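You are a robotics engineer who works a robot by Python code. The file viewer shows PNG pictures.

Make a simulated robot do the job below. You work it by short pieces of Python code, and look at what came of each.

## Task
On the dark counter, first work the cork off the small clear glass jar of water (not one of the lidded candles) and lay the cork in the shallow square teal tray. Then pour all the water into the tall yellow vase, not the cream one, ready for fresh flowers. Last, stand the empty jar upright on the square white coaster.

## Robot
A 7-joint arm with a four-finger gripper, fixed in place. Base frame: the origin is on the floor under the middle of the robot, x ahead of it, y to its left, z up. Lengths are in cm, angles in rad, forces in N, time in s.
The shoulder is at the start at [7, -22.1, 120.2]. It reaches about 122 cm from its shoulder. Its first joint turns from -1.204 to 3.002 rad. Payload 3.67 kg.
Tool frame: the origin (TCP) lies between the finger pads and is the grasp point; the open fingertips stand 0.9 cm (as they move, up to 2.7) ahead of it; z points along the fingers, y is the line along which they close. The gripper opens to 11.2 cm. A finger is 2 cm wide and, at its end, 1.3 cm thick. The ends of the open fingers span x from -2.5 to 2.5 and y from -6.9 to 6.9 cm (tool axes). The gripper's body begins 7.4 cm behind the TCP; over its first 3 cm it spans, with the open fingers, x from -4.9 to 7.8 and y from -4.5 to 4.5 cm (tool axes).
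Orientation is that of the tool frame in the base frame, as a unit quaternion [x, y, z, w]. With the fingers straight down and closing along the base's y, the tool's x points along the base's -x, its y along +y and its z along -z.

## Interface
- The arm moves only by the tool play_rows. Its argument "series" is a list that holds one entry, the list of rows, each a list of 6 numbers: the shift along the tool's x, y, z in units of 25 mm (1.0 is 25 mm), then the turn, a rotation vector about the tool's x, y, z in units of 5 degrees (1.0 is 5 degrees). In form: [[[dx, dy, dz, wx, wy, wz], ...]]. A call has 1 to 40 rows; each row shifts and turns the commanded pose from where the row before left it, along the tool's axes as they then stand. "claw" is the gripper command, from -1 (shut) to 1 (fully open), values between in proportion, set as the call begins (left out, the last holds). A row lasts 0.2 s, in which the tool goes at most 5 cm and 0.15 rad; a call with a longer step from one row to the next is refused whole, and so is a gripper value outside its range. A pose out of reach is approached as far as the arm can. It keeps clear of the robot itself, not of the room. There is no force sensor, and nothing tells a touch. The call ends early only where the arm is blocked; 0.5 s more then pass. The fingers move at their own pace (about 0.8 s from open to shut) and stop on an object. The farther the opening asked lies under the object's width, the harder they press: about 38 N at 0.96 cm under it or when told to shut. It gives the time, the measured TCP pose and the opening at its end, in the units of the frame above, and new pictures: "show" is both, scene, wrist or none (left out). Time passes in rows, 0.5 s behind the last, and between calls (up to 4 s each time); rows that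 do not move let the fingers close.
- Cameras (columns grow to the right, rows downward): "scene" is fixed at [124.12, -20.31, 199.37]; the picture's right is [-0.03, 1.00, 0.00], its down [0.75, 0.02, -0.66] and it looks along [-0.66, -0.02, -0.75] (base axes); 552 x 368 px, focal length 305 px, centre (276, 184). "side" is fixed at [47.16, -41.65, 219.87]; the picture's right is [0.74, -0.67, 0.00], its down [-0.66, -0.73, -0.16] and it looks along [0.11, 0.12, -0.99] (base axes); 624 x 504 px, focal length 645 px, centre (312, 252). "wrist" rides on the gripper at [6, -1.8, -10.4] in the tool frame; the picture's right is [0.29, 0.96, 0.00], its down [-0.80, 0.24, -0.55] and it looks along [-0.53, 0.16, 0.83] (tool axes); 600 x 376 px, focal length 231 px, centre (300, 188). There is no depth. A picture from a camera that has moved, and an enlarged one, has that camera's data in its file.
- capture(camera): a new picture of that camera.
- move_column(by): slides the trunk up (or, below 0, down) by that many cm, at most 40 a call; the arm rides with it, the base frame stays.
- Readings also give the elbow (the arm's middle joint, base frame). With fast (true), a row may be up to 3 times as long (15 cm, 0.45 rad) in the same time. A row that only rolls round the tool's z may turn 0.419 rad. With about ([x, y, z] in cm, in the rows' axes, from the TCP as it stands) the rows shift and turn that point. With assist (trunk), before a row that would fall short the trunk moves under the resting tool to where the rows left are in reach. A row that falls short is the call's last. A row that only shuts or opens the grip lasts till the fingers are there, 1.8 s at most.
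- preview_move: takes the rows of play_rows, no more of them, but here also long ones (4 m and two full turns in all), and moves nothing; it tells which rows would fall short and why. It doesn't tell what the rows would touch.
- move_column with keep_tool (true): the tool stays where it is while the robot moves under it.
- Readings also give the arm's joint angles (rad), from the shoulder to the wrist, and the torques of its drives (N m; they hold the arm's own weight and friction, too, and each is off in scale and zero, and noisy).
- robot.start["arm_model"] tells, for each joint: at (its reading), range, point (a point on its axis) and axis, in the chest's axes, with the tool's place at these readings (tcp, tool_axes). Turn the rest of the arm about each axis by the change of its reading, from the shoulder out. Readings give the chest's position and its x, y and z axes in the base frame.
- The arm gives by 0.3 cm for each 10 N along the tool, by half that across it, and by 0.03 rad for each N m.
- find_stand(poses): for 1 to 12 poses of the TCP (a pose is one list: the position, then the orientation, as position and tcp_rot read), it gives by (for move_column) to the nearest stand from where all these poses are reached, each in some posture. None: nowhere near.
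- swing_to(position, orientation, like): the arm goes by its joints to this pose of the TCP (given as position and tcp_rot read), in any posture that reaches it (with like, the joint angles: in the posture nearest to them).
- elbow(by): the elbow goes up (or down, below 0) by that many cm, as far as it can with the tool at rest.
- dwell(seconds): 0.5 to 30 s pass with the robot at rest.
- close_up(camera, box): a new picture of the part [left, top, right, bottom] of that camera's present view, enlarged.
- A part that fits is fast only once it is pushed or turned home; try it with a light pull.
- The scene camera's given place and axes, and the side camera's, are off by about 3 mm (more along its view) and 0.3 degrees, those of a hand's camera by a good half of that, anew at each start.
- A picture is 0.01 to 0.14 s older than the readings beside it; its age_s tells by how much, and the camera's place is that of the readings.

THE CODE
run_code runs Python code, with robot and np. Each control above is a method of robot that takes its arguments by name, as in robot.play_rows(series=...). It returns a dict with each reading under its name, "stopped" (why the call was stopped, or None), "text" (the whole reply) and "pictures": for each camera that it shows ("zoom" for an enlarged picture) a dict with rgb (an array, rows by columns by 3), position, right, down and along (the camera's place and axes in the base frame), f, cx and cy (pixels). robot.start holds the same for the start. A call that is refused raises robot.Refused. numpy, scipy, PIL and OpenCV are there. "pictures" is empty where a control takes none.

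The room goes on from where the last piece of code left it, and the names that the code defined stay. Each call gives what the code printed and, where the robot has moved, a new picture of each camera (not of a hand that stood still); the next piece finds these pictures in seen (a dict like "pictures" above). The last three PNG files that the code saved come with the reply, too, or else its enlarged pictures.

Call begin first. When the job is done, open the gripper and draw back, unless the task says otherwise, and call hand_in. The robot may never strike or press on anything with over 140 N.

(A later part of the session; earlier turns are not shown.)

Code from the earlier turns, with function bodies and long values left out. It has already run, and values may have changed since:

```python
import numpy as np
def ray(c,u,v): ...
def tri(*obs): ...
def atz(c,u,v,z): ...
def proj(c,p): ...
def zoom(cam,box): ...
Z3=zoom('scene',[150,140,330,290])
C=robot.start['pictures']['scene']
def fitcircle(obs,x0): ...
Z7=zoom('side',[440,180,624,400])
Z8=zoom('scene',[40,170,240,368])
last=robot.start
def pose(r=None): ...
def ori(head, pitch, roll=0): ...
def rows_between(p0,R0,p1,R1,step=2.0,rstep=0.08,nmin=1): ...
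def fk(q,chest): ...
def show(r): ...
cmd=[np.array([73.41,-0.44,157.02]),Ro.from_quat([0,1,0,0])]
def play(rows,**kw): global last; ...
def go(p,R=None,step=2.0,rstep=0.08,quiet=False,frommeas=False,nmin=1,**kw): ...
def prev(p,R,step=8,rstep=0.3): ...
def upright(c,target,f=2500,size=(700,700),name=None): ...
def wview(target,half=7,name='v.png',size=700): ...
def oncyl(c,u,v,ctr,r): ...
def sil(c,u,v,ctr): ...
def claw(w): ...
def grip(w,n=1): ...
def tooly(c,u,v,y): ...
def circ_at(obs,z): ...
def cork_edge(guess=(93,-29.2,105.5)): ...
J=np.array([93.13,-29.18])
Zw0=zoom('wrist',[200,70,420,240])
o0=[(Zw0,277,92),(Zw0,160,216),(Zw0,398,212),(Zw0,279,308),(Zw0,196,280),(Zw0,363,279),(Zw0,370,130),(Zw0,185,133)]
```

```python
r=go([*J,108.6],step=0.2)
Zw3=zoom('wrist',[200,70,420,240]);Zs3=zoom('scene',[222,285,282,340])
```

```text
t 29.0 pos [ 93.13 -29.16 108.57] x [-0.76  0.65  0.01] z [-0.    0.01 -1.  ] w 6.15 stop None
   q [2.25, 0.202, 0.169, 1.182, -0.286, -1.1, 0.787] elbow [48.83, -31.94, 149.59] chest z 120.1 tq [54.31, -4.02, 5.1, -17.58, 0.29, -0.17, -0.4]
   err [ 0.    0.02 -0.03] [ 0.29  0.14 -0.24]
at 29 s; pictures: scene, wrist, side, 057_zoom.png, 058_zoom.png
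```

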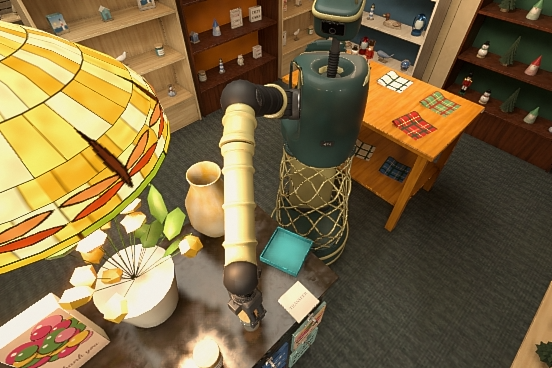

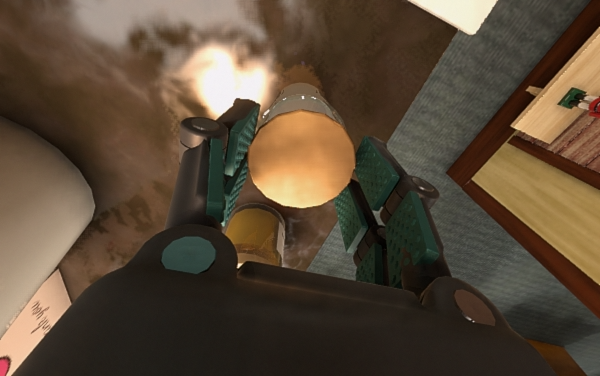

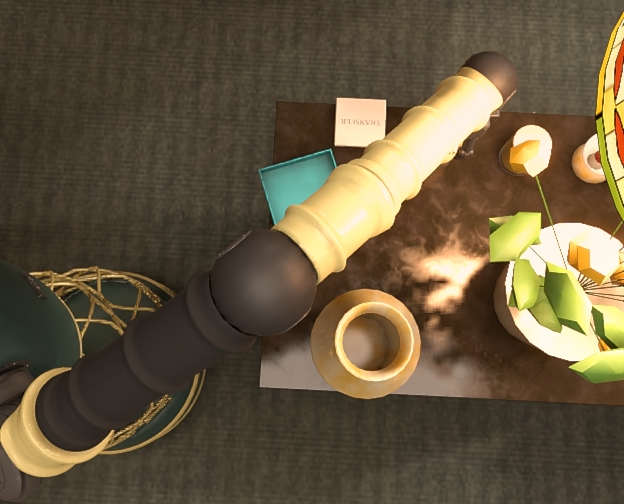

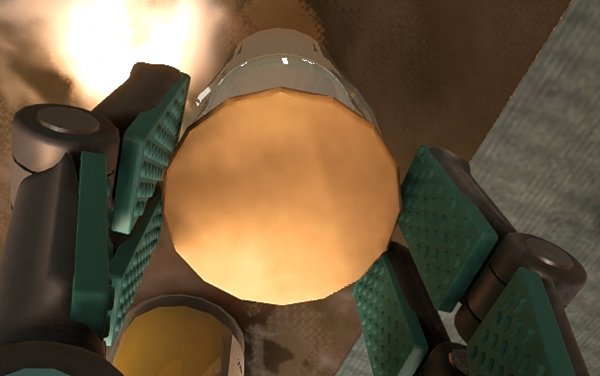

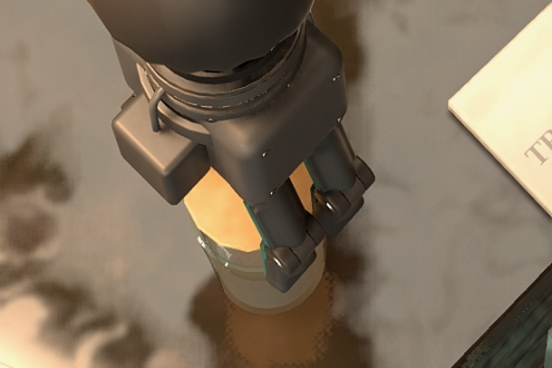

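```python
r=go([*J,114],step=0.8)
r=go([80,-20,114],ori(-30,90,180),step=1.5)
Zt0=zoom('scene',[250,218,322,284]);Zt1=zoom('side',[250,140,365,250])
r=go([70,-17.7,112],ori(-26,90,180),step=1.5)
Wt=robot.capture(camera='wrist')['pictures']['wrist']
```

```text
t 30.9 pos [ 93.18 -29.19 113.89] x [-0.76  0.65  0.01] z [-0.    0.01 -1.  ] w 6.15 stop None
   q [2.295, 0.195, 0.168, 1.147, -0.272, -1.176, 0.777] elbow [47.7, -32.02, 151.43] chest z 120.09 tq [53.54, -4.49, 4.8, -18.06, 0.19, -0.11, -0.34]
   err [ 0.05 -0.01 -0.11] [ 0.29  0.14 -0.24]
t 33.5 pos [ 80.11 -20.03 113.97] x [-0.86  0.5   0.  ] z [ 0.  0. -1.] w 6.15 stop None
   q [2.527, 0.162, 0.216, 1.606, -0.311, -0.972, 0.794] elbow [39.85, -29.73, 160.15] chest z 120.15 tq [44.32, -1.9, 5.04, -16.33, 0.24, -0.13, -0.4]
   err [ 0.11 -0.03 -0.03] [ 0.    0.   -0.27]
t 35.4 pos [ 70.05 -17.59 112.11] x [-0.9   0.44  0.  ] z [-0. -0. -1.] w 6.15 stop None
   q [2.653, 0.162, 0.225, 1.883, -0.335, -0.836, 0.813] elbow [34.33, -29.71, 163.87] chest z 120.08 tq [37.63, -1.81, 5.47, -14.9, 0.31, -0.13, -0.44]
   err [0.05 0.11 0.11] [-0.06  0.25 -0.13]
at 35 s; pictures: scene, wrist, side, 062_zoom.png, 063_zoom.png
```

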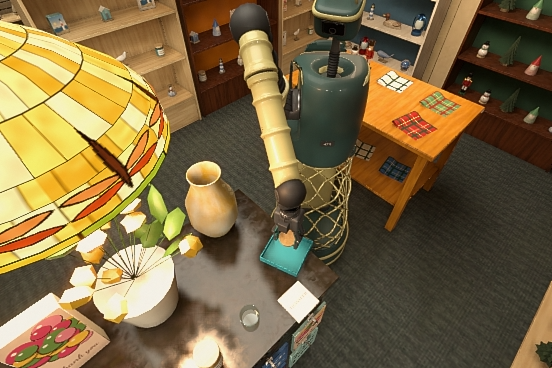

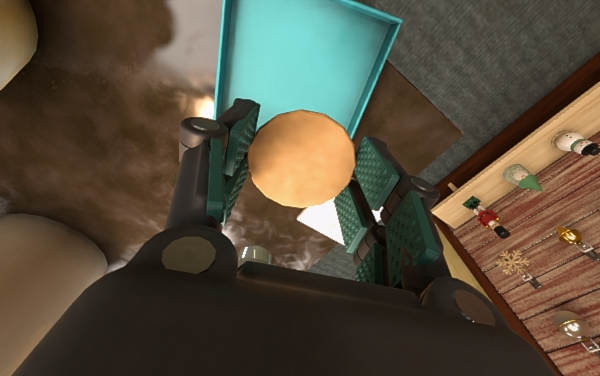

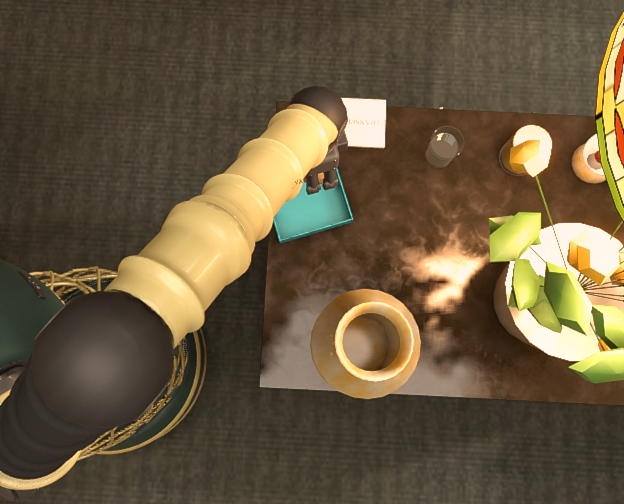

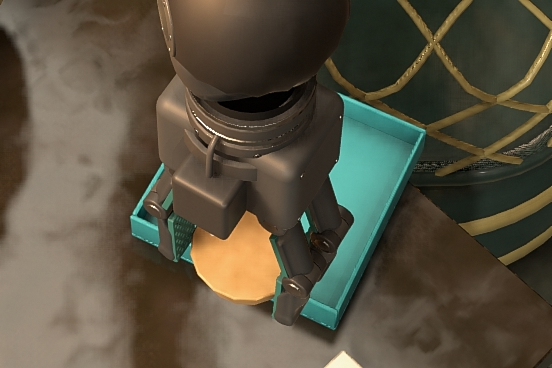

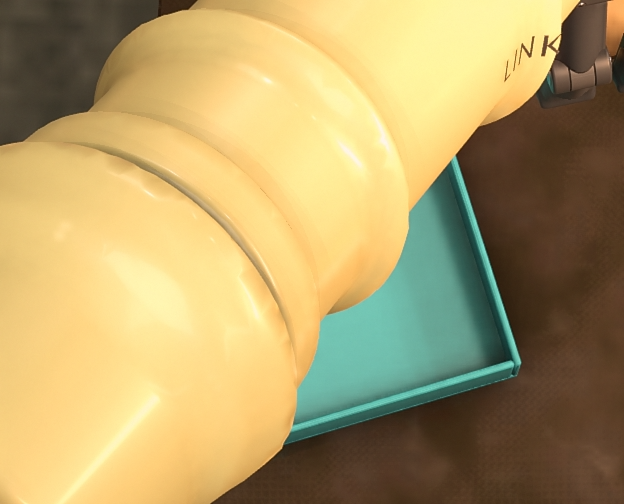

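```python
print(atz(Wt,403,21,98.9))
T=np.array([68.2,-17.9])
r=go([*T,103],step=1.2)
r=go([*T,100.8],step=0.5)
base=r['joint torques'][0]
for z in np.arange(100.6,99.4,-0.15):
    r=go([*T,z],quiet=True);print(round(z,2),r['position'],r['joint torques'])
    if r['joint torques'][0]<base-2.5: break
```

```text
[64.38 -7.97 98.9 ]
t 37.4 pos [ 68.12 -17.93 103.01] x [-0.9   0.44  0.01] z [-0.01 -0.   -1.  ] w 6.15 stop None
   q [2.559, 0.138, 0.192, 1.965, -0.367, -0.656, 0.84] elbow [38.34, -28.75, 161.49] chest z 120.08 tq [40.47, -1.05, 4.3, -12.97, 0.11, -0.05, -0.42]
   err [-0.08 -0.03  0.01] [-0.03  0.36 -0.13]
t 38.8 pos [ 68.25 -17.9  100.88] x [-0.9   0.44  0.01] z [-0.01 -0.   -1.  ] w 6.15 stop None
   q [2.525, 0.136, 0.192, 1.967, -0.384, -0.621, 0.855] elbow [39.45, -28.46, 160.54] chest z 120.06 tq [41.05, -1.52, 4.31, -11.84, 0.17, -0.11, -0.41]
   err [0.05 0.   0.08] [-0.03  0.36 -0.13]
   err [ 0.15  0.13 -0.03] [-0.03  0.36 -0.13]
100.6 [68.35, -17.77, 100.57] [41.0, -1.69, 4.58, -12.39, 0.23, -0.03, -0.3]
   err [0.15 0.   0.07] [-0.03  0.36 -0.13]
100.45 [68.35, -17.9, 100.52] [40.93, -1.55, 4.72, -12.24, 0.25, -0.16, -0.35]
   err [0.09 0.05 0.08] [-0.03  0.36 -0.13]
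100.3 [68.29, -17.85, 100.38] [40.8, -1.8, 4.28, -12.08, 0.18, -0.12, -0.35]
   err [0.02 0.08 0.09] [-0.03  0.36 -0.13]
100.15 [68.22, -17.82, 100.24] [40.67, -1.58, 4.56, -12.26, 0.25, 0.03, -0.36]
   err [-0.02  0.05  0.02] [-0.03  0.36 -0.13]
100.0 [68.18, -17.85, 100.02] [41.34, -0.92, 4.63, -11.52, 0.15, -0.03, -0.4]
   err [0.09 0.03 0.  ] [-0.03  0.36 -0.13]
99.85 [68.29, -17.87, 99.85] [41.67, -1.59, 4.56, -12.27, 0.15, -0.07, -0.41]
   err [-0.01  0.03  0.1 ] [-0.03  0.36 -0.13]
99.7 [68.19, -17.87, 99.8] [41.09, -0.81, 4.18, -11.59, 0.21, -0.05, -0.41]
   err [-0.02  0.02  0.24] [ 0.05  0.22 -0.13]
99.55 [68.18, -17.88, 99.79] [36.45, -2.3, 3.26, -10.29, 0.12, -0.15, -0.39]
at 43 s; pictures: scene, wrist, side
```

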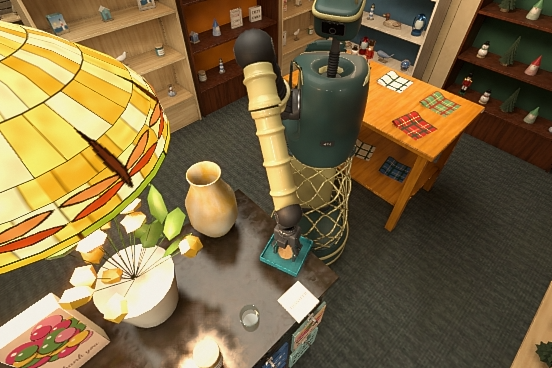

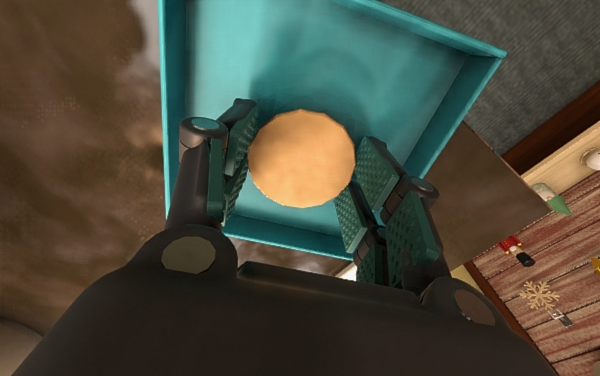

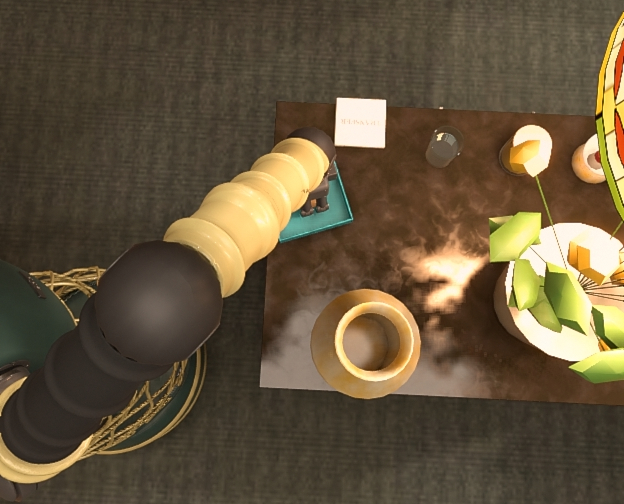

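```python
r=go([*T,99.8],quiet=True)
grip(7.8,4)
r=go([*T,112],step=1.2)
r=go([82,-24,114],ori(-15,60,180))
Zt0=zoom('scene',[230,215,330,340])
```

```text
err [0.1  0.08 0.07] [-0.03  0.36 -0.13]
width 7.84
t 47.2 pos [ 68.32 -17.89 112.11] x [-0.9   0.44  0.01] z [-0.01 -0.   -1.  ] w 7.84 stop None
   q [2.677, 0.175, 0.225, 1.927, -0.349, -0.822, 0.829] elbow [33.15, -30.43, 164.82] chest z 120.18 tq [36.78, -2.9, 5.39, -14.31, 0.19, -0.08, -0.35]
   err [0.12 0.01 0.11] [-0.03  0.36 -0.13]
t 49.3 pos [ 82.12 -23.98 114.02] x [-0.84  0.22 -0.5 ] z [ 0.48 -0.13 -0.87] w 7.84 stop None
   q [2.649, 0.037, 0.051, 1.859, -0.6, -0.344, 0.798] elbow [34.88, -23.57, 164.41] chest z 120.18 tq [40.66, -0.63, 1.29, -15.8, 0.0, 0.58, -0.33]
   err [0.12 0.02 0.02] [-0.    0.19  0.  ]
at 49 s; pictures: scene, wrist, side, 082_zoom.png
```

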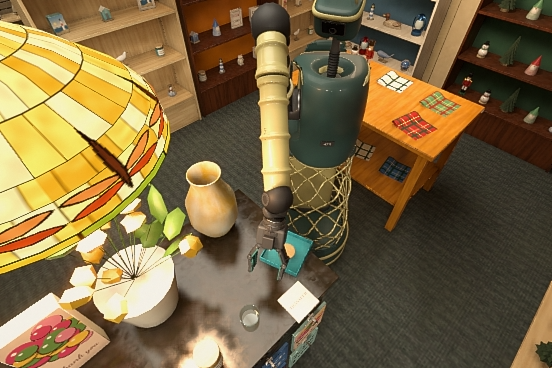

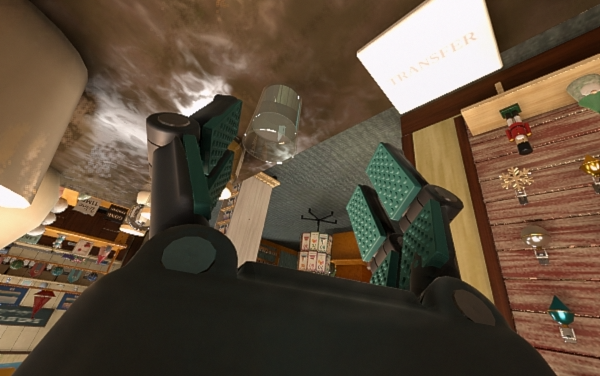

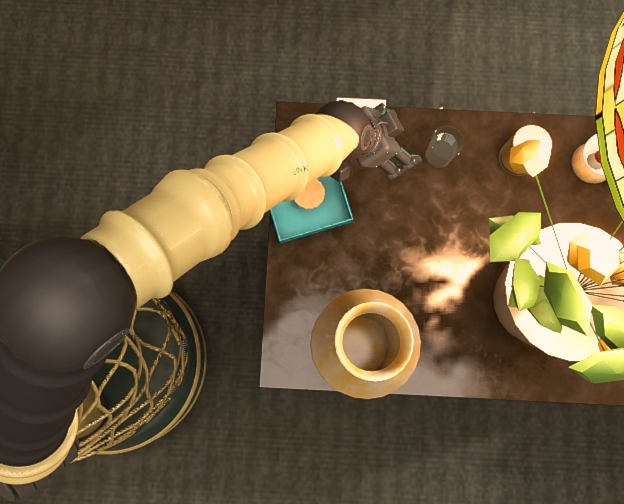

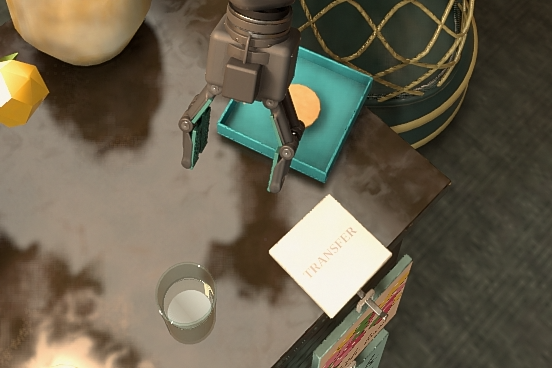

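```python
def prevpath(ps,step=4.5,rstep=0.14):
    rows=[];p0,R0=cmd
    for p,R in ps:
        p=np.array(p,float);rr=rows_between(p0,R0,p,R,step,rstep);rows+=rr;p0,R0=p,R
    print(len(rows));r=robot.preview_move(series=[rows]);print(r['text']);return r
Vc=np.array([55.95,-45.85])
def ori2(h,p): # works beyond 90 deg pitch
    return ori(h,p,180)
for h in (-90,-110):
    path=[([*J,100.8],ori2(-45,40)),([88,-24,120],ori2(-45,40)),([66,-26,138],ori2(h,40)),([58,-40,135],ori2(h,80)),([57,-42,134],ori2(h,125)),([56,-44,134],ori2(h,165))]
    prevpath(path,step=8,rstep=0.25)
print('leaf',tri((Z3,115,205),(Z7,375,130)),tri((Z3,75,155),(Z7,398,240)),tri((Z3,58,225),(Z7,490,270)))
print('cream centre',tri((Z8,248,201),(Z7,525,255)))
```

```text
20
every row is in reach
21
every row is in reach
leaf (array([ 79.24, -48.18, 132.18]), [0.06, 0.06]) (array([ 74.62, -53.27, 134.77]), [0.14, 0.14]) (array([ 79.23, -57.81, 127.59]), [1.82, 1.82])
cream centre (array([ 86.95, -62.8 , 114.96]), [0.17, 0.17])
at 49 s; pictures: scene, wrist, side
```

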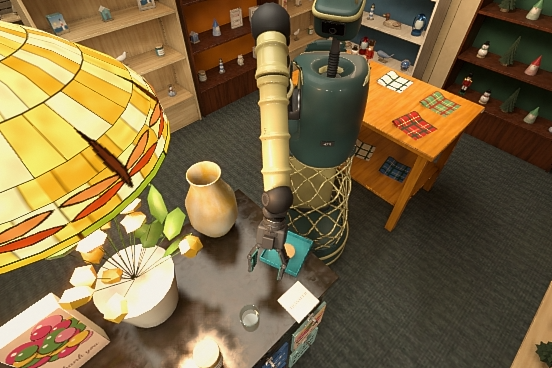

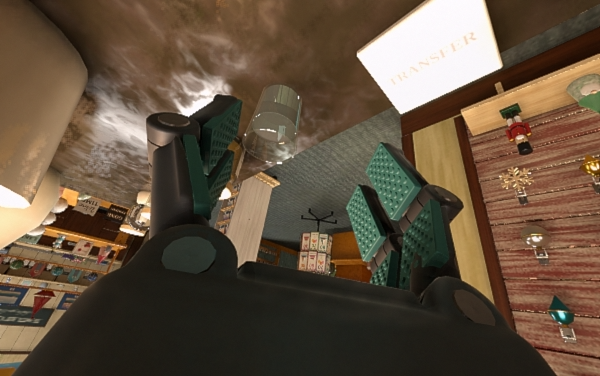

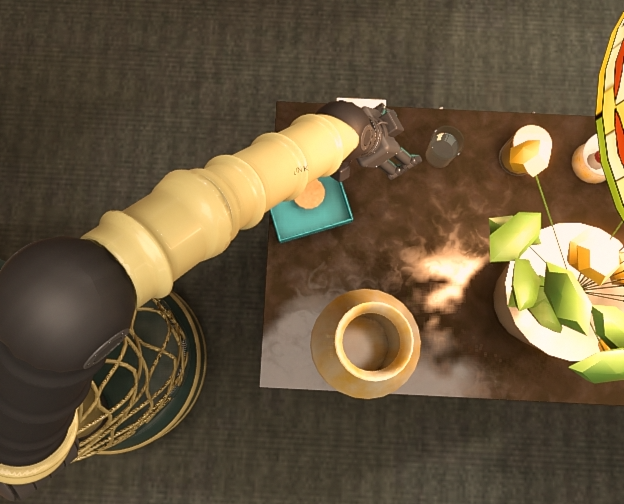

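```python
r=go([76,-20,128],ori2(-45,45),step=2.5)
r=go([63,-28,140],ori2(-105,40),step=2.5,rstep=0.1)
r=go([58,-39,139],ori2(-105,60),step=2.5,rstep=0.1)
r=go([57.5,-41,138],ori2(-105,90),step=2.5,rstep=0.1)
```

```text
t 53.7 pos [ 76.04 -20.12 127.95] x [-0.5   0.51 -0.7 ] z [ 0.5  -0.5  -0.71] w 7.84 stop None
   q [2.632, 0.407, 0.675, 1.906, -1.501, -1.3, 1.92] elbow [33.46, -40.82, 161.27] chest z 120.17 tq [37.58, -5.93, 11.49, -15.23, -0.91, -0.42, -0.43]
   err [ 0.04 -0.12 -0.05] [ 0.49  0.11 -0.26]
t 56.4 pos [ 63.1  -27.79 139.98] x [ 0.17  0.62 -0.76] z [-0.2  -0.74 -0.65] w 7.84 stop None
   q [2.81, 0.255, 0.471, 1.737, -0.99, -1.873, 2.374] elbow [26.48, -33.77, 167.26] chest z 120.15 tq [31.86, -3.45, 6.72, -16.48, -0.81, -1.16, -0.4]
   err [ 0.1   0.21 -0.02] [ 0.3  -0.06 -0.23]
t 58.5 pos [ 58.06 -38.72 139.07] x [ 0.23  0.84 -0.5 ] z [-0.13 -0.48 -0.87] w 7.84 stop None
   q [2.96, 0.592, 0.435, 1.847, -0.991, -1.782, 2.346] elbow [18.03, -50.09, 162.97] chest z 120.13 tq [25.31, -16.1, 11.09, -16.03, -0.46, -0.66, -0.3]
   err [0.06 0.28 0.07] [ 0.14 -0.18 -0.35]
t 60.7 pos [ 57.61 -40.94 138.13] x [ 0.26  0.96 -0.  ] z [ 0. -0. -1.] w 7.84 stop None
   q [2.962, 0.944, 0.588, 1.824, -0.883, -1.709, 2.386] elbow [15.9, -63.03, 151.65] chest z 120.11 tq [23.26, -25.99, 14.58, -11.74, 0.25, -0.13, -0.4]
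   err [0.11 0.06 0.13] [-0.18 -0.14 -0.27]
at 61 s; pictures: scene, wrist, side
```

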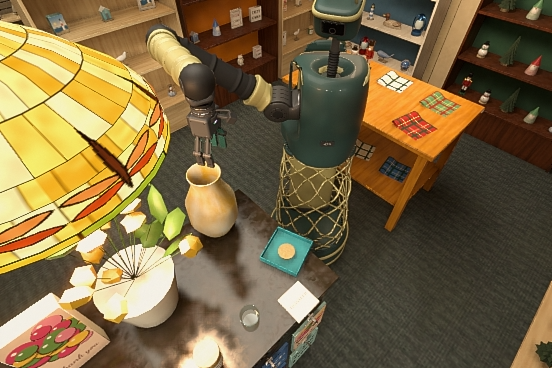

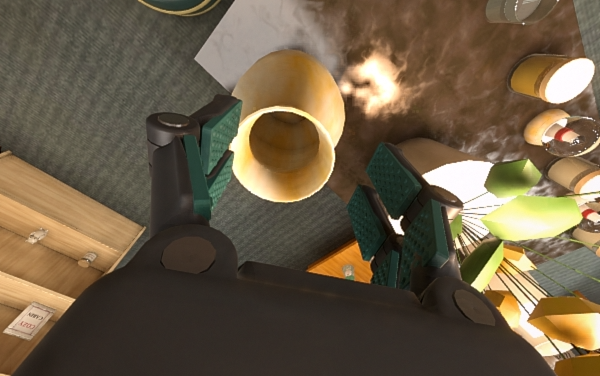

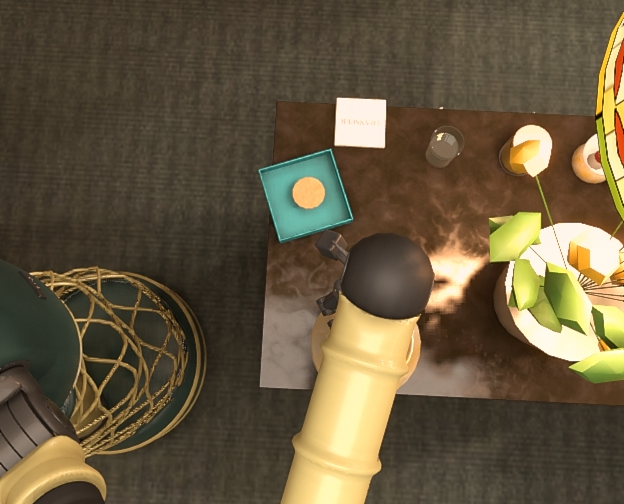

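```python
Zv=zoom('wrist',[215,90,355,215])
print(atz(C,185,115,0),atz(C,100,150,0))
r=go([57,-43,138],ori2(-105,125),step=2.5,rstep=0.1)
r=go([56,-45,138],ori2(-105,165),step=2.5,rstep=0.1)
```

```text
[-150.32 -126.45    0.  ] [ -92.   -196.08    0.  ]
t 62.7 pos [ 57.04 -42.95 138.05] x [0.22 0.79 0.58] z [ 0.15  0.56 -0.82] w 7.84 stop None
   q [2.724, 1.333, 0.99, 1.808, -0.757, -1.593, 2.436] elbow [15.01, -72.3, 133.08] chest z 120.04 tq [22.4, -32.14, 16.46, -6.12, 1.0, 0.64, -0.33]
   err [0.04 0.05 0.05] [ 0.15  0.12 -0.3 ]
t 64.5 pos [ 55.99 -45.11 137.88] x [0.07 0.25 0.97] z [ 0.25  0.93 -0.26] w 7.84 stop None
   q [2.623, 1.606, 1.031, 1.861, -0.401, -1.237, 2.239] elbow [9.32, -74.0, 120.37] chest z 120.35 tq [16.76, -32.85, 16.9, -2.0, 1.38, 0.83, -0.37]
   err [-0.01 -0.11 -0.12] [-0.05  0.21 -0.22]
at 64 s; pictures: scene, wrist, side, 092_zoom.png
```

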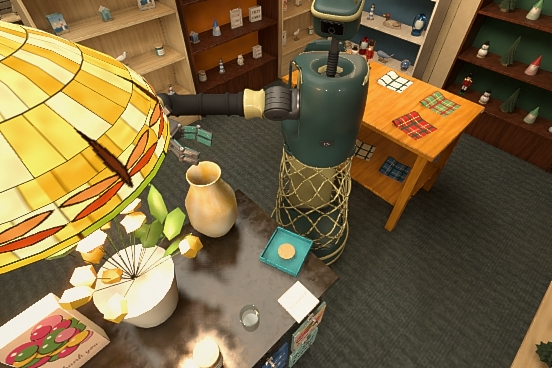

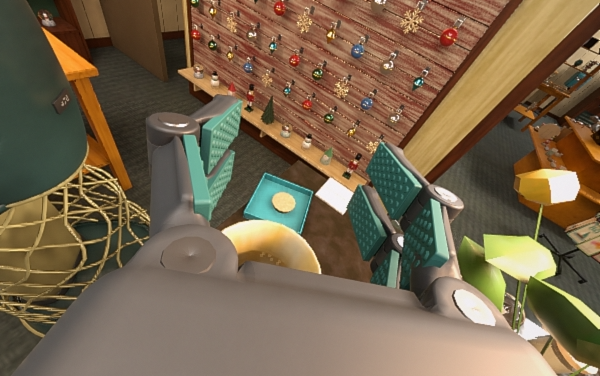

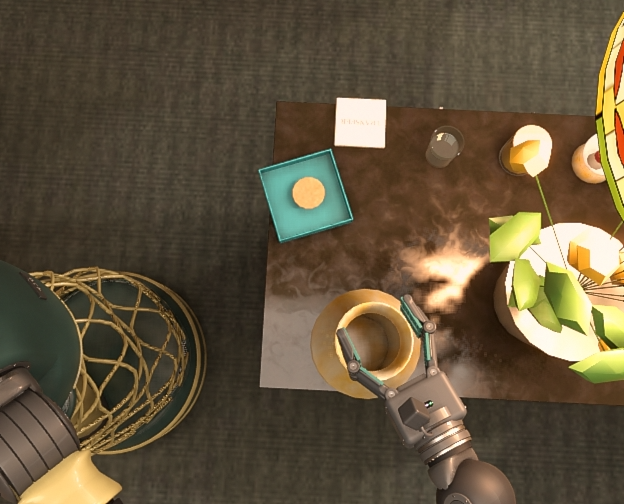

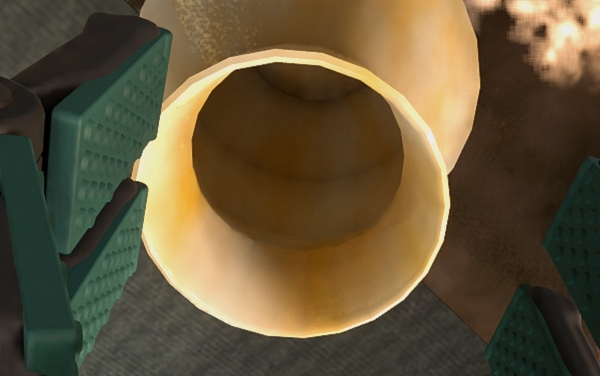

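```python
Zv2=zoom('wrist',[205,200,335,285])
ov=[(Zv,290,48),(Zv,450,200),(Zv,300,338),(Zv,143,235),(Zv,190,309),(Zv,405,297),(Zv,415,108),(Zv,190,82)]
for z in (126.2,126.5): print(z,circ_at(ov,z))
r=go([57,-43,138],ori2(-105,125),step=2.5,rstep=0.12,quiet=True)
r=go([57.5,-41,138],ori2(-105,90),step=2.5,rstep=0.12,quiet=True)
r=go([58,-39,139],ori2(-105,60),step=2.5,rstep=0.12)
r=go([63,-28,140],ori2(-105,40),step=2.5,rstep=0.12)
r=go([76,-20,128],ori2(-45,45),step=2.5,rstep=0.12)
r=go([85,-21,113],ori2(-45,40),step=2.5,claw=1)
```

```text
126.2 [ 55.93 -46.1    5.69]
126.5 [ 55.95 -45.95   5.61]
   err [ 0.05  0.09 -0.12] [ 0.2  -0.12 -0.37]
   err [-0.01  0.3  -0.05] [-0.07  0.09  0.21]
t 70.2 pos [ 58.01 -38.87 138.88] x [ 0.22  0.84 -0.5 ] z [-0.13 -0.48 -0.87] w 7.84 stop None
   q [2.78, 0.792, 0.754, 1.847, -1.129, -2.012, 2.477] elbow [22.77, -57.62, 155.13] chest z 120.22 tq [28.81, -19.46, 14.29, -12.67, -0.36, -0.71, -0.35]
   err [ 0.01  0.13 -0.12] [-0.09  0.04  0.02]
t 71.8 pos [ 62.99 -28.01 140.07] x [ 0.17  0.62 -0.76] z [-0.2  -0.74 -0.65] w 7.84 stop None
   q [2.728, 0.379, 0.632, 1.735, -1.08, -2.012, 2.456] elbow [29.44, -39.22, 163.71] chest z 120.15 tq [33.29, -7.71, 10.32, -15.36, -0.61, -1.05, -0.33]
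   err [-0.01 -0.01  0.07] [ 0.24  0.09 -0.12]
t 74.9 pos [ 76.16 -19.95 128.  ] x [-0.5   0.5  -0.71] z [ 0.5  -0.5  -0.71] w 7.84 stop None
   q [2.601, 0.435, 0.723, 1.906, -1.536, -1.351, 1.925] elbow [34.39, -41.8, 160.08] chest z 120.22 tq [37.23, -4.78, 11.92, -14.6, -0.95, -0.54, -0.37]
   err [0.16 0.05 0.  ] [-0.06 -0.05 -0.08]
t 77.1 pos [ 85.04 -20.95 113.01] x [-0.46  0.45 -0.76] z [ 0.54 -0.54 -0.65] w 11.19 stop None
   q [2.356, 0.339, 0.618, 1.805, -1.777, -1.225, 2.1] elbow [44.31, -37.31, 153.23] chest z 120.12 tq [45.58, -2.36, 11.5, -12.18, -1.03, -0.72, -0.36]
   err [0.04 0.05 0.01] [0.12 0.2  0.15]
at 77 s; pictures: scene, wrist, side, 096_zoom.png
```

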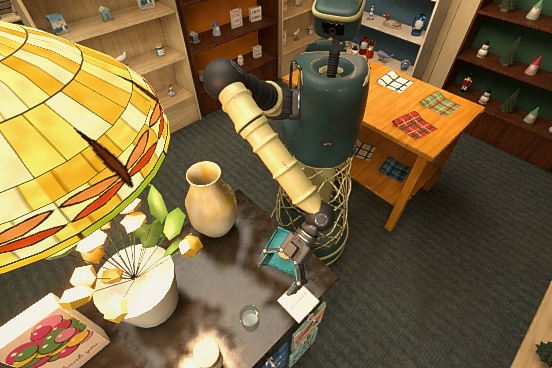

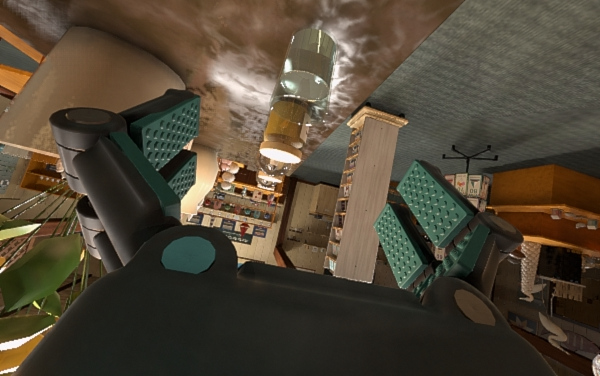

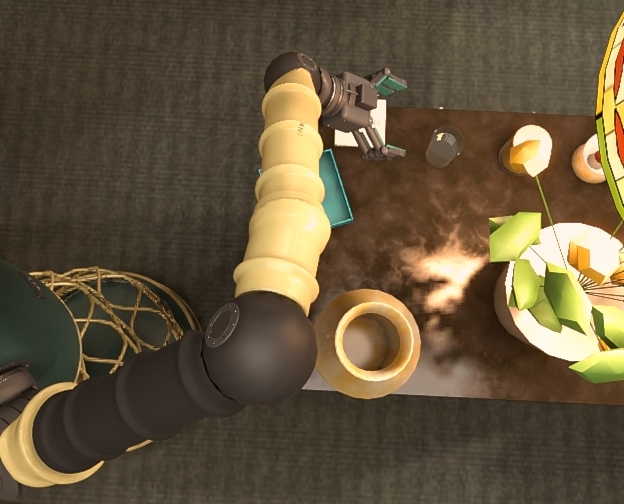

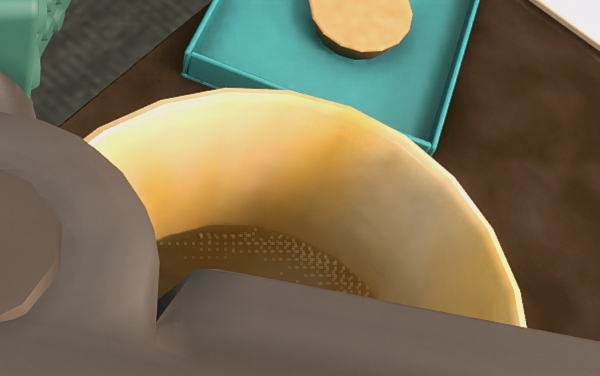

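```python
print(fitcircle(ov+[(Zv2,86,138),(Zv2,160,100),(Zv2,230,88),(Zv2,345,106),(Zv2,440,165),(Zv2,500,245),(Zv2,527,322)],[56,-46,126.5,5.6]))
hd=np.array([np.cos(np.radians(-45)),np.sin(np.radians(-45))])
r=go([*(J-6.5*hd),103.5],ori2(-45,40),step=1.2)
V2=wview([*J,100.5],half=6,name='v2.png');print(V2['position'])
```

```text
(array([ 55.91, -46.16, 126.07,   5.72]), np.float64(0.22729058251197287))
t 79.5 pos [ 88.65 -24.47 103.42] x [-0.46  0.45 -0.76] z [ 0.54 -0.54 -0.65] w 11.19 stop None
   q [2.217, 0.337, 0.552, 1.733, -1.897, -1.145, 2.168] elbow [48.54, -37.58, 147.82] chest z 120.19 tq [49.73, -2.58, 11.3, -10.94, -0.97, -0.73, -0.4]
   err [ 0.12  0.11 -0.08] [0.12 0.2  0.15]
[ 78.97 -17.34 105.56]
at 80 s; pictures: scene, wrist, side, v2.png
```

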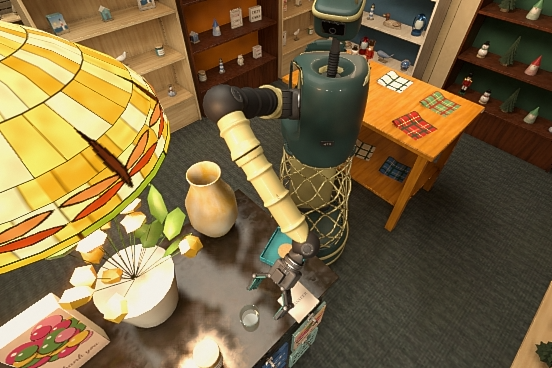

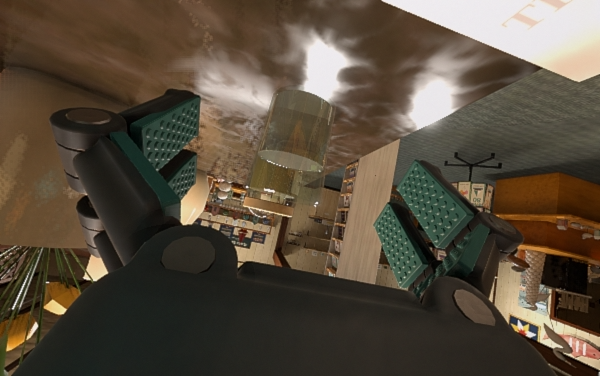

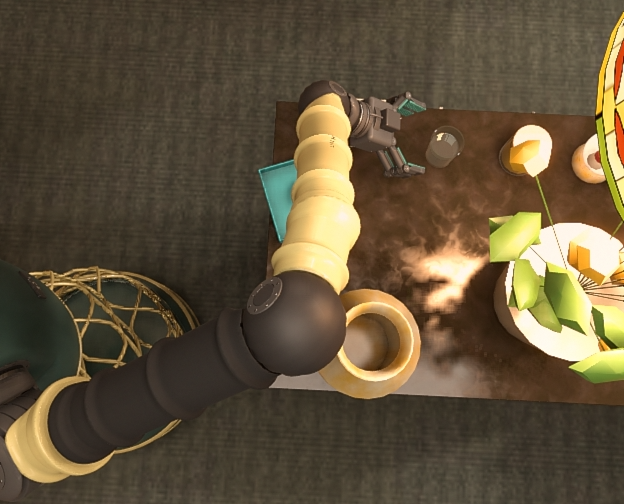

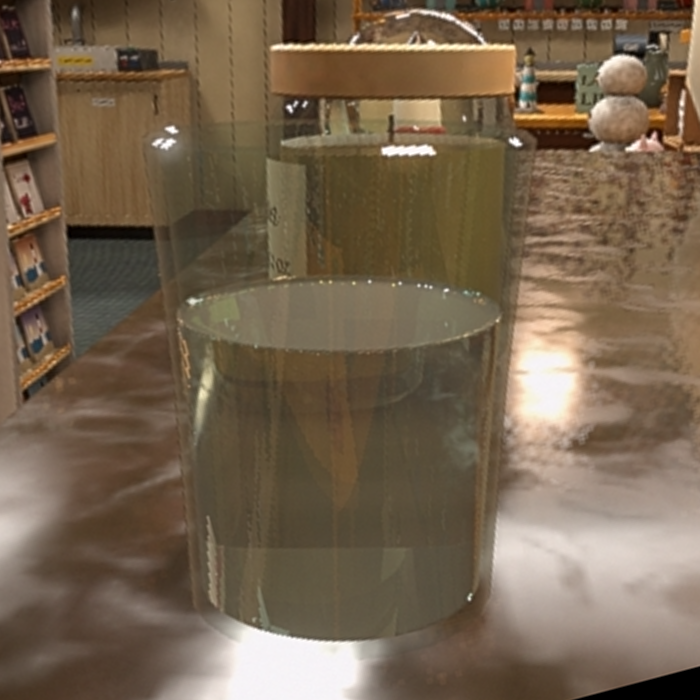

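```python
for n,q in dict(rimL=(145,145),rimR=(536,145),midL=(166,315),midR=(514,315),botL=(194,600),botR=(491,600),watL=(178,315),watR=(502,315)).items(): print(n,sil(V2,*q,J))
print(oncyl(V2,343,660,J,2.65),oncyl(V2,343,640,J,2.5))
Zj=zoom('side',[410,110,490,180])
Zj2=zoom('scene',[222,290,276,340])
```

```text
rimL (3.29, 104.02)
rimR (3.0, 104.01)
midL (3.08, 101.24)
midR (2.76, 101.22)
botL (2.82, 95.99)
botR (2.55, 95.95)
watL (2.89, 101.23)
watR (2.56, 101.2)
[ 91.17 -27.4   96.12] [ 91.29 -27.49  96.39]
at 80 s; pictures: 108_zoom.png, 109_zoom.png
```

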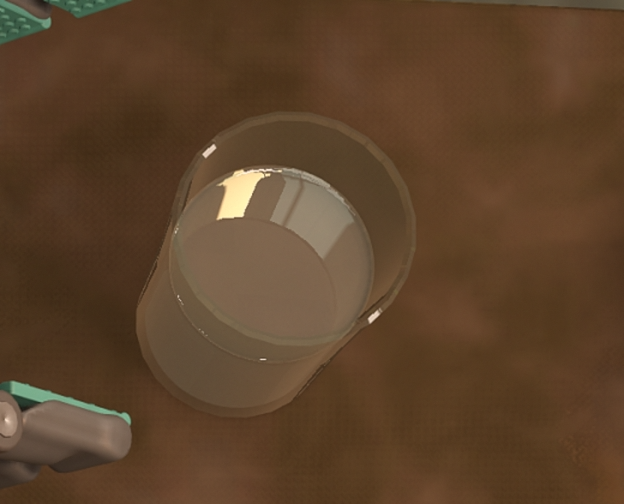

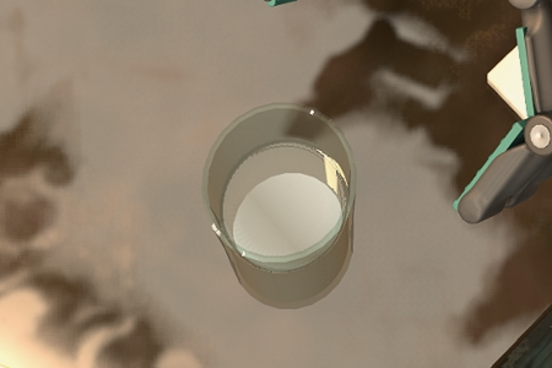

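```python
J2=J+np.array([0.1,0.1])
grip(9.0,3)
r=go([*(J2-3*hd),101.6],step=0.8)
r=go([*J2,100.45],step=0.6)
grip(6.8,3)
grip(5.2,5)
show(last)
V3=wview([*J2,100.5],half=6.5,name='v3.png')
```

```text
width 8.98
t 82.3 pos [ 91.23 -26.87 101.61] x [-0.46  0.45 -0.76] z [ 0.54 -0.54 -0.64] w 8.98 stop None
   q [2.173, 0.351, 0.536, 1.667, -1.92, -1.107, 2.136] elbow [49.41, -38.37, 145.83] chest z 120.14 tq [50.91, -3.6, 11.2, -11.12, -0.93, -0.78, -0.37]
   err [0.12 0.09 0.01] [0.01 0.2  0.07]
t 83.9 pos [ 93.41 -28.86 100.32] x [-0.46  0.45 -0.76] z [ 0.54 -0.54 -0.64] w 8.98 stop None
   q [2.14, 0.365, 0.531, 1.607, -1.93, -1.079, 2.1] elbow [50.31, -39.01, 143.96] chest z 120.15 tq [51.53, -4.24, 10.81, -11.77, -0.95, -0.7, -0.31]
   err [ 0.18  0.22 -0.13] [0.01 0.2  0.07]
width 6.79
width 5.93
t 86.5 pos [ 93.33 -28.95 100.3 ] x [-0.46  0.45 -0.76] z [ 0.54 -0.54 -0.64] w 5.93 stop None
   q [2.14, 0.367, 0.529, 1.609, -1.932, -1.079, 2.101] elbow [50.31, -39.01, 143.96] chest z 120.15 tq [52.37, -4.04, 11.4, -11.92, -0.97, -0.74, -0.29]
at 87 s; pictures: scene, wrist, side, v3.png
```

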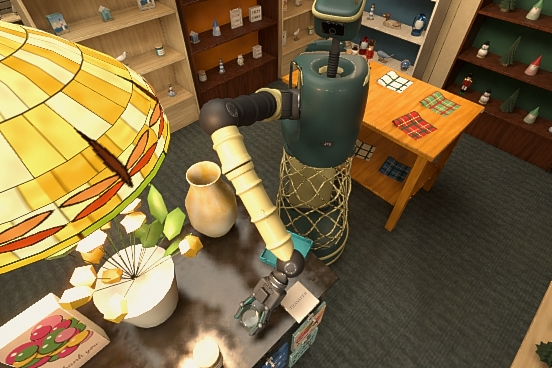

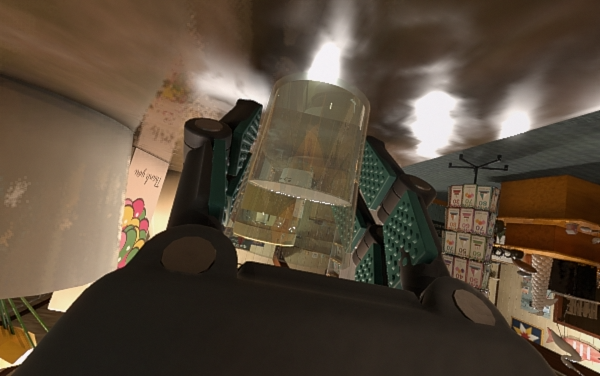

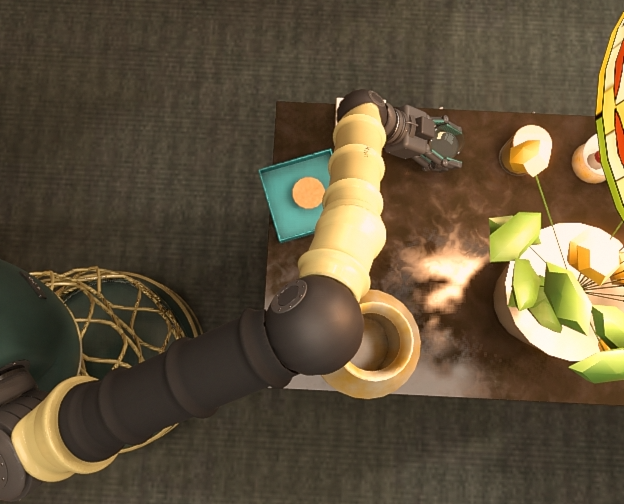

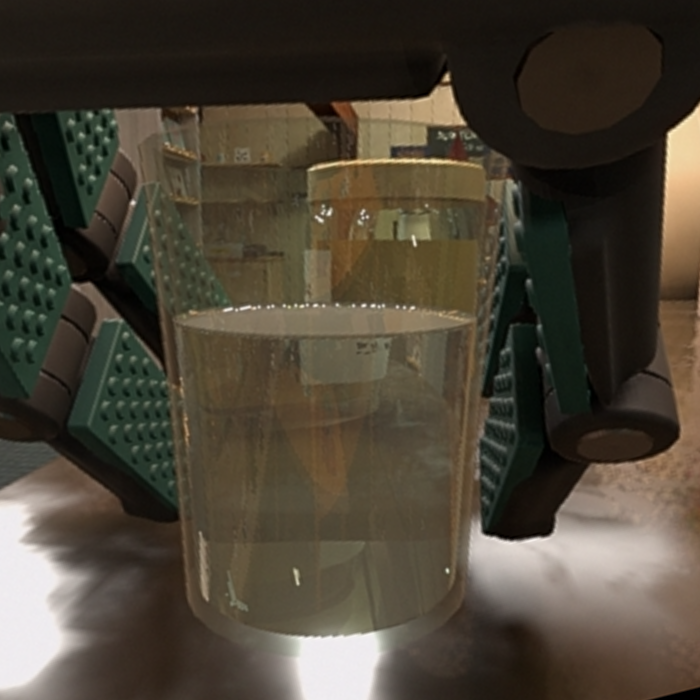

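```python
Pg,Rg=pose()
G0=zoom('wrist',[210,60,400,280])
r=go([*J2,102],step=0.4)
r=go([*J2,107],step=0.8)
G1=zoom('wrist',[210,60,400,280])
Zj=zoom('side',[400,90,500,180])
```

```text
t 87.6 pos [ 93.39 -28.96 101.91] x [-0.46  0.46 -0.76] z [ 0.54 -0.54 -0.64] w 5.93 stop None
   q [2.161, 0.367, 0.531, 1.611, -1.911, -1.08, 2.082] elbow [49.6, -38.97, 144.97] chest z 120.15 tq [52.04, -4.4, 11.9, -12.52, -1.09, -0.95, -0.47]
   err [ 0.16  0.12 -0.09] [ 0.05  0.18 -0.03]
t 89.5 pos [ 93.31 -29.05 107.03] x [-0.46  0.45 -0.76] z [ 0.54 -0.54 -0.64] w 5.93 stop None
   q [2.224, 0.377, 0.543, 1.613, -1.859, -1.096, 2.014] elbow [47.59, -39.27, 147.31] chest z 120.29 tq [52.32, -4.86, 12.08, -13.03, -1.08, -0.86, -0.45]
   err [0.08 0.03 0.03] [0.01 0.2  0.07]
at 89 s; pictures: scene, wrist, side, 118_zoom.png, 121_zoom.png, 122_zoom.png
```

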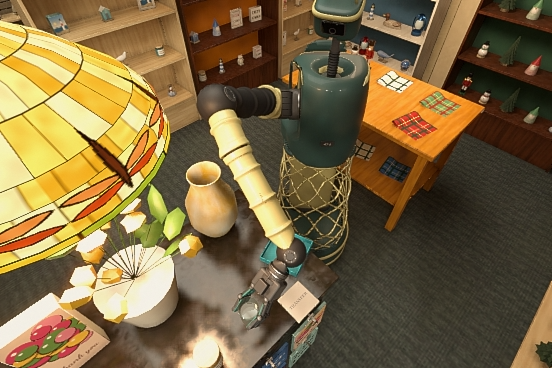

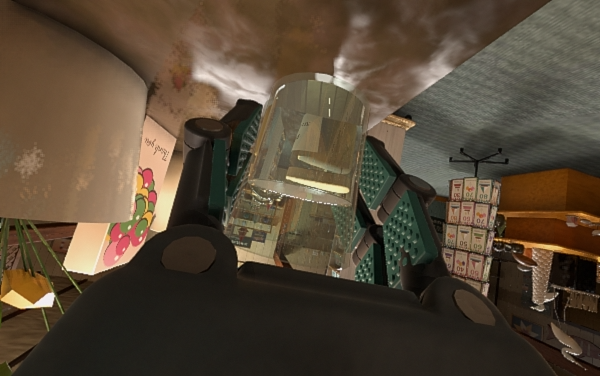

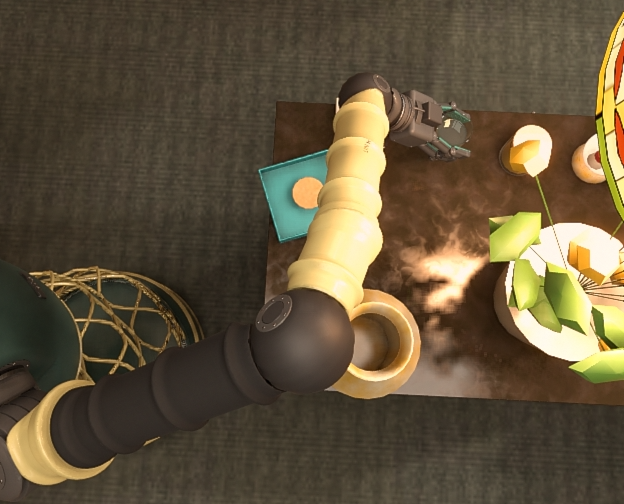

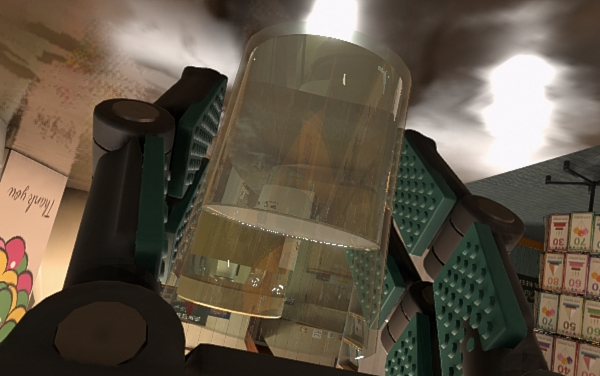

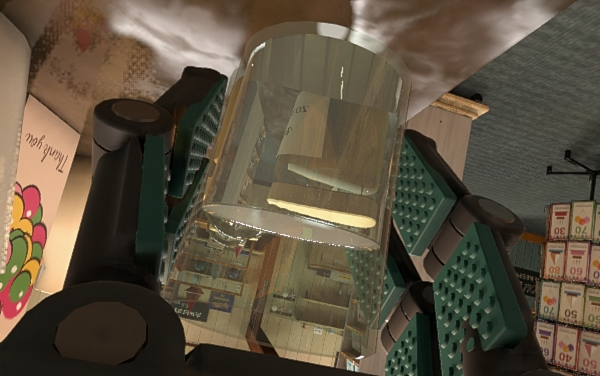

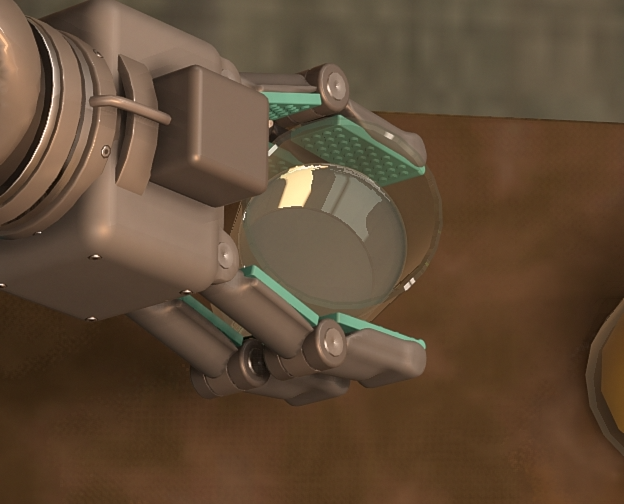

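```python
def run_path(poses,**kw):
    rows=[];p0,R0=cmd
    for p,R in poses:
        d=R0.inv().apply(np.array(p)-p0);rv=(R0.inv()*R).as_rotvec()
        rows.append([float(a) for a in (*(d/2.5),*(np.degrees(rv)/5))]);p0,R0=np.array(p,float),R
    if kw.pop('preview',False):
        print(robot.preview_move(series=[rows])['text']);return
    r=play(rows,**kw)
    if r['stopped']: cmd[0],cmd[1]=pose(r)
    else: cmd[0],cmd[1]=p0,R0
    show(r);pm,Rm=pose(r);print('   err',pm-p0,np.degrees((Rm*R0.inv()).as_rotvec()))
    return r
def ease(n):
    t=np.arange(1,n+1)/n;return t-np.sin(2*np.pi*t)/(2*np.pi)
Vc=np.array([55.93,-46.05]);ZR=126.4;H=-98
hv=np.array([np.cos(np.radians(H)),np.sin(np.radians(H)),0])
R0_=ori2(H,40)
lip_t=R0_.inv().apply(3.1*hv+[0,0,3.9])
pts=[]
for a in np.linspace(-4.2,3.9,10):
    rr=2.7+(a+4.2)/8.1*0.45
    for ph in np.linspace(0,2*np.pi,24,endpoint=False): pts.append(R0_.inv().apply([rr*np.cos(ph),rr*np.sin(ph),a]))
for x in np.linspace(-2.5,2.5,5):
    for sy in (-1,1):
        for z,y in [(2.3,3),(2.3,4.3),(0,3),(0,4.5),(-2.5,3),(-2.5,5.3),(-5,5),(-7.4,4.5)]: pts.append([x,sy*y,z])
for x in (-4.9,0,7.8):
    for y in (-4.5,0,4.5):
        for z in (-7.4,-10.4,-14): pts.append([x,y,z])
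pts=np.array(pts)
def pourpose(th,s,h):
    R=ori2(H,40+th);lip=np.r_[Vc,ZR+h]+s*hv
    return lip-R.apply(lip_t),R
def clear(p,R):
    P=p+R.apply(pts);rad=np.linalg.norm(P[:,:2]-Vc,axis=1)
    return np.hypot(rad-5.5,np.maximum(P[:,2]-ZR,0)).min(), P[:,2].min()-ZR
TH=[0,20,35,45,55,65,75,85,95,110,125];HH=[10.3,8.6,6.9,5.7,4.7,3.9,3.1,2.5,2.2,2.0,2.0];SS=[-2,-2,-1.7,-1.6,-1.6,-1.6,-1.6,-1.5,-1.2,-0.8,-0.5]
def pp(th): return pourpose(th,np.interp(th,TH,SS),np.interp(th,TH,HH))
for th in TH: print(th,pp(th)[0],np.round(clear(*pp(th)),2))
from scipy.interpolate import CubicSpline
wp=np.array([[*cmd[0],-45],[86,-23,114,-45],[74,-22,128,-55],[63,-30,136,-85],[*(pp(0)[0]+[0,0,1.5]),H]])
dd=np.r_[0,np.cumsum(np.linalg.norm(np.diff(wp[:,:3],axis=0),axis=1))];cs=CubicSpline(dd/dd[-1],wp,bc_type='natural')
carry=[(cs(t)[:3],ori2(cs(t)[3],40)) for t in ease(40)]
print([np.round(clear(*c)[0],1) for c in carry[20:]])
run_path(carry,preview=True)
```

```text
0 [ 56.64 -41.   132.8 ] [2.2 2.2]
20 [ 56.8  -39.86 132.4 ] [1.18 1.13]
35 [ 56.83 -39.64 131.88] [1.3  0.51]
45 [ 56.84 -39.56 131.53] [1.67 0.27]
55 [ 56.84 -39.54 131.4 ] [1.95 0.4 ]
65 [ 56.83 -39.67 131.46] [2.17 0.86]
75 [ 56.79 -39.94 131.48] [1.96 1.41]
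85 [ 56.72 -40.45 131.65] [1.95 1.93]
95 [ 56.6  -41.28 132.03] [2.23 2.17]
110 [ 56.4  -42.68 132.65] [2.96 1.98]
125 [ 56.2  -44.15 133.18] [3.77 1.98]
[np.float64(18.3), np.float64(16.6), np.float64(15.2), np.float64(14.1), np.float64(12.7), np.float64(11.0), np.float64(9.3), np.float64(7.8), np.float64(6.5), np.float64(5.5), np.float64(4.8), np.float64(4.4), np.float64(4.2), np.float64(4.0), np.float64(3.9), np.float64(3.8), np.float64(3.7), np.float64(3.7), np.float64(3.7), np.float64(3.7)]
every row is in reach
at 89 s; pictures: scene, wrist, side
```

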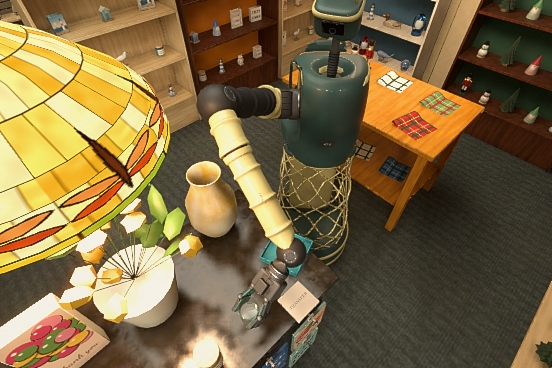

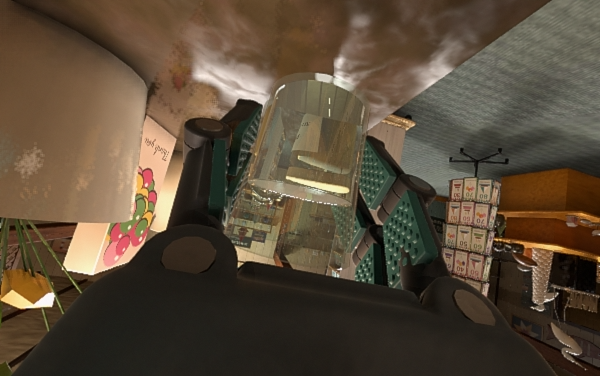

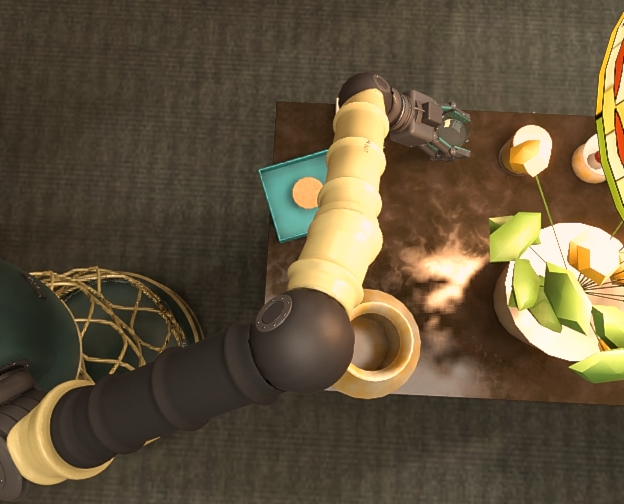

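```python
HH=[10.6,9.3,7.4,6.0,4.8,3.9,3.2,2.6,2.3,2.1,2.1]
r=run_path(carry)
G2=zoom('wrist',[210,60,400,280])
Zp=zoom('scene',[165,110,265,210])
```

```text
t 97.6 pos [ 56.79 -40.89 134.3 ] x [ 0.08  0.64 -0.76] z [-0.1  -0.76 -0.64] w 5.93 stop None
   q [2.918, 0.557, 0.407, 2.023, -1.264, -1.824, 2.353] elbow [20.2, -48.49, 163.15] chest z 120.31 tq [27.12, -14.33, 10.36, -14.99, -0.91, -1.16, -0.36]
   err [0.15 0.11 0.  ] [0.19 0.16 0.31]
at 98 s; pictures: scene, wrist, side, 127_zoom.png, 128_zoom.png
```

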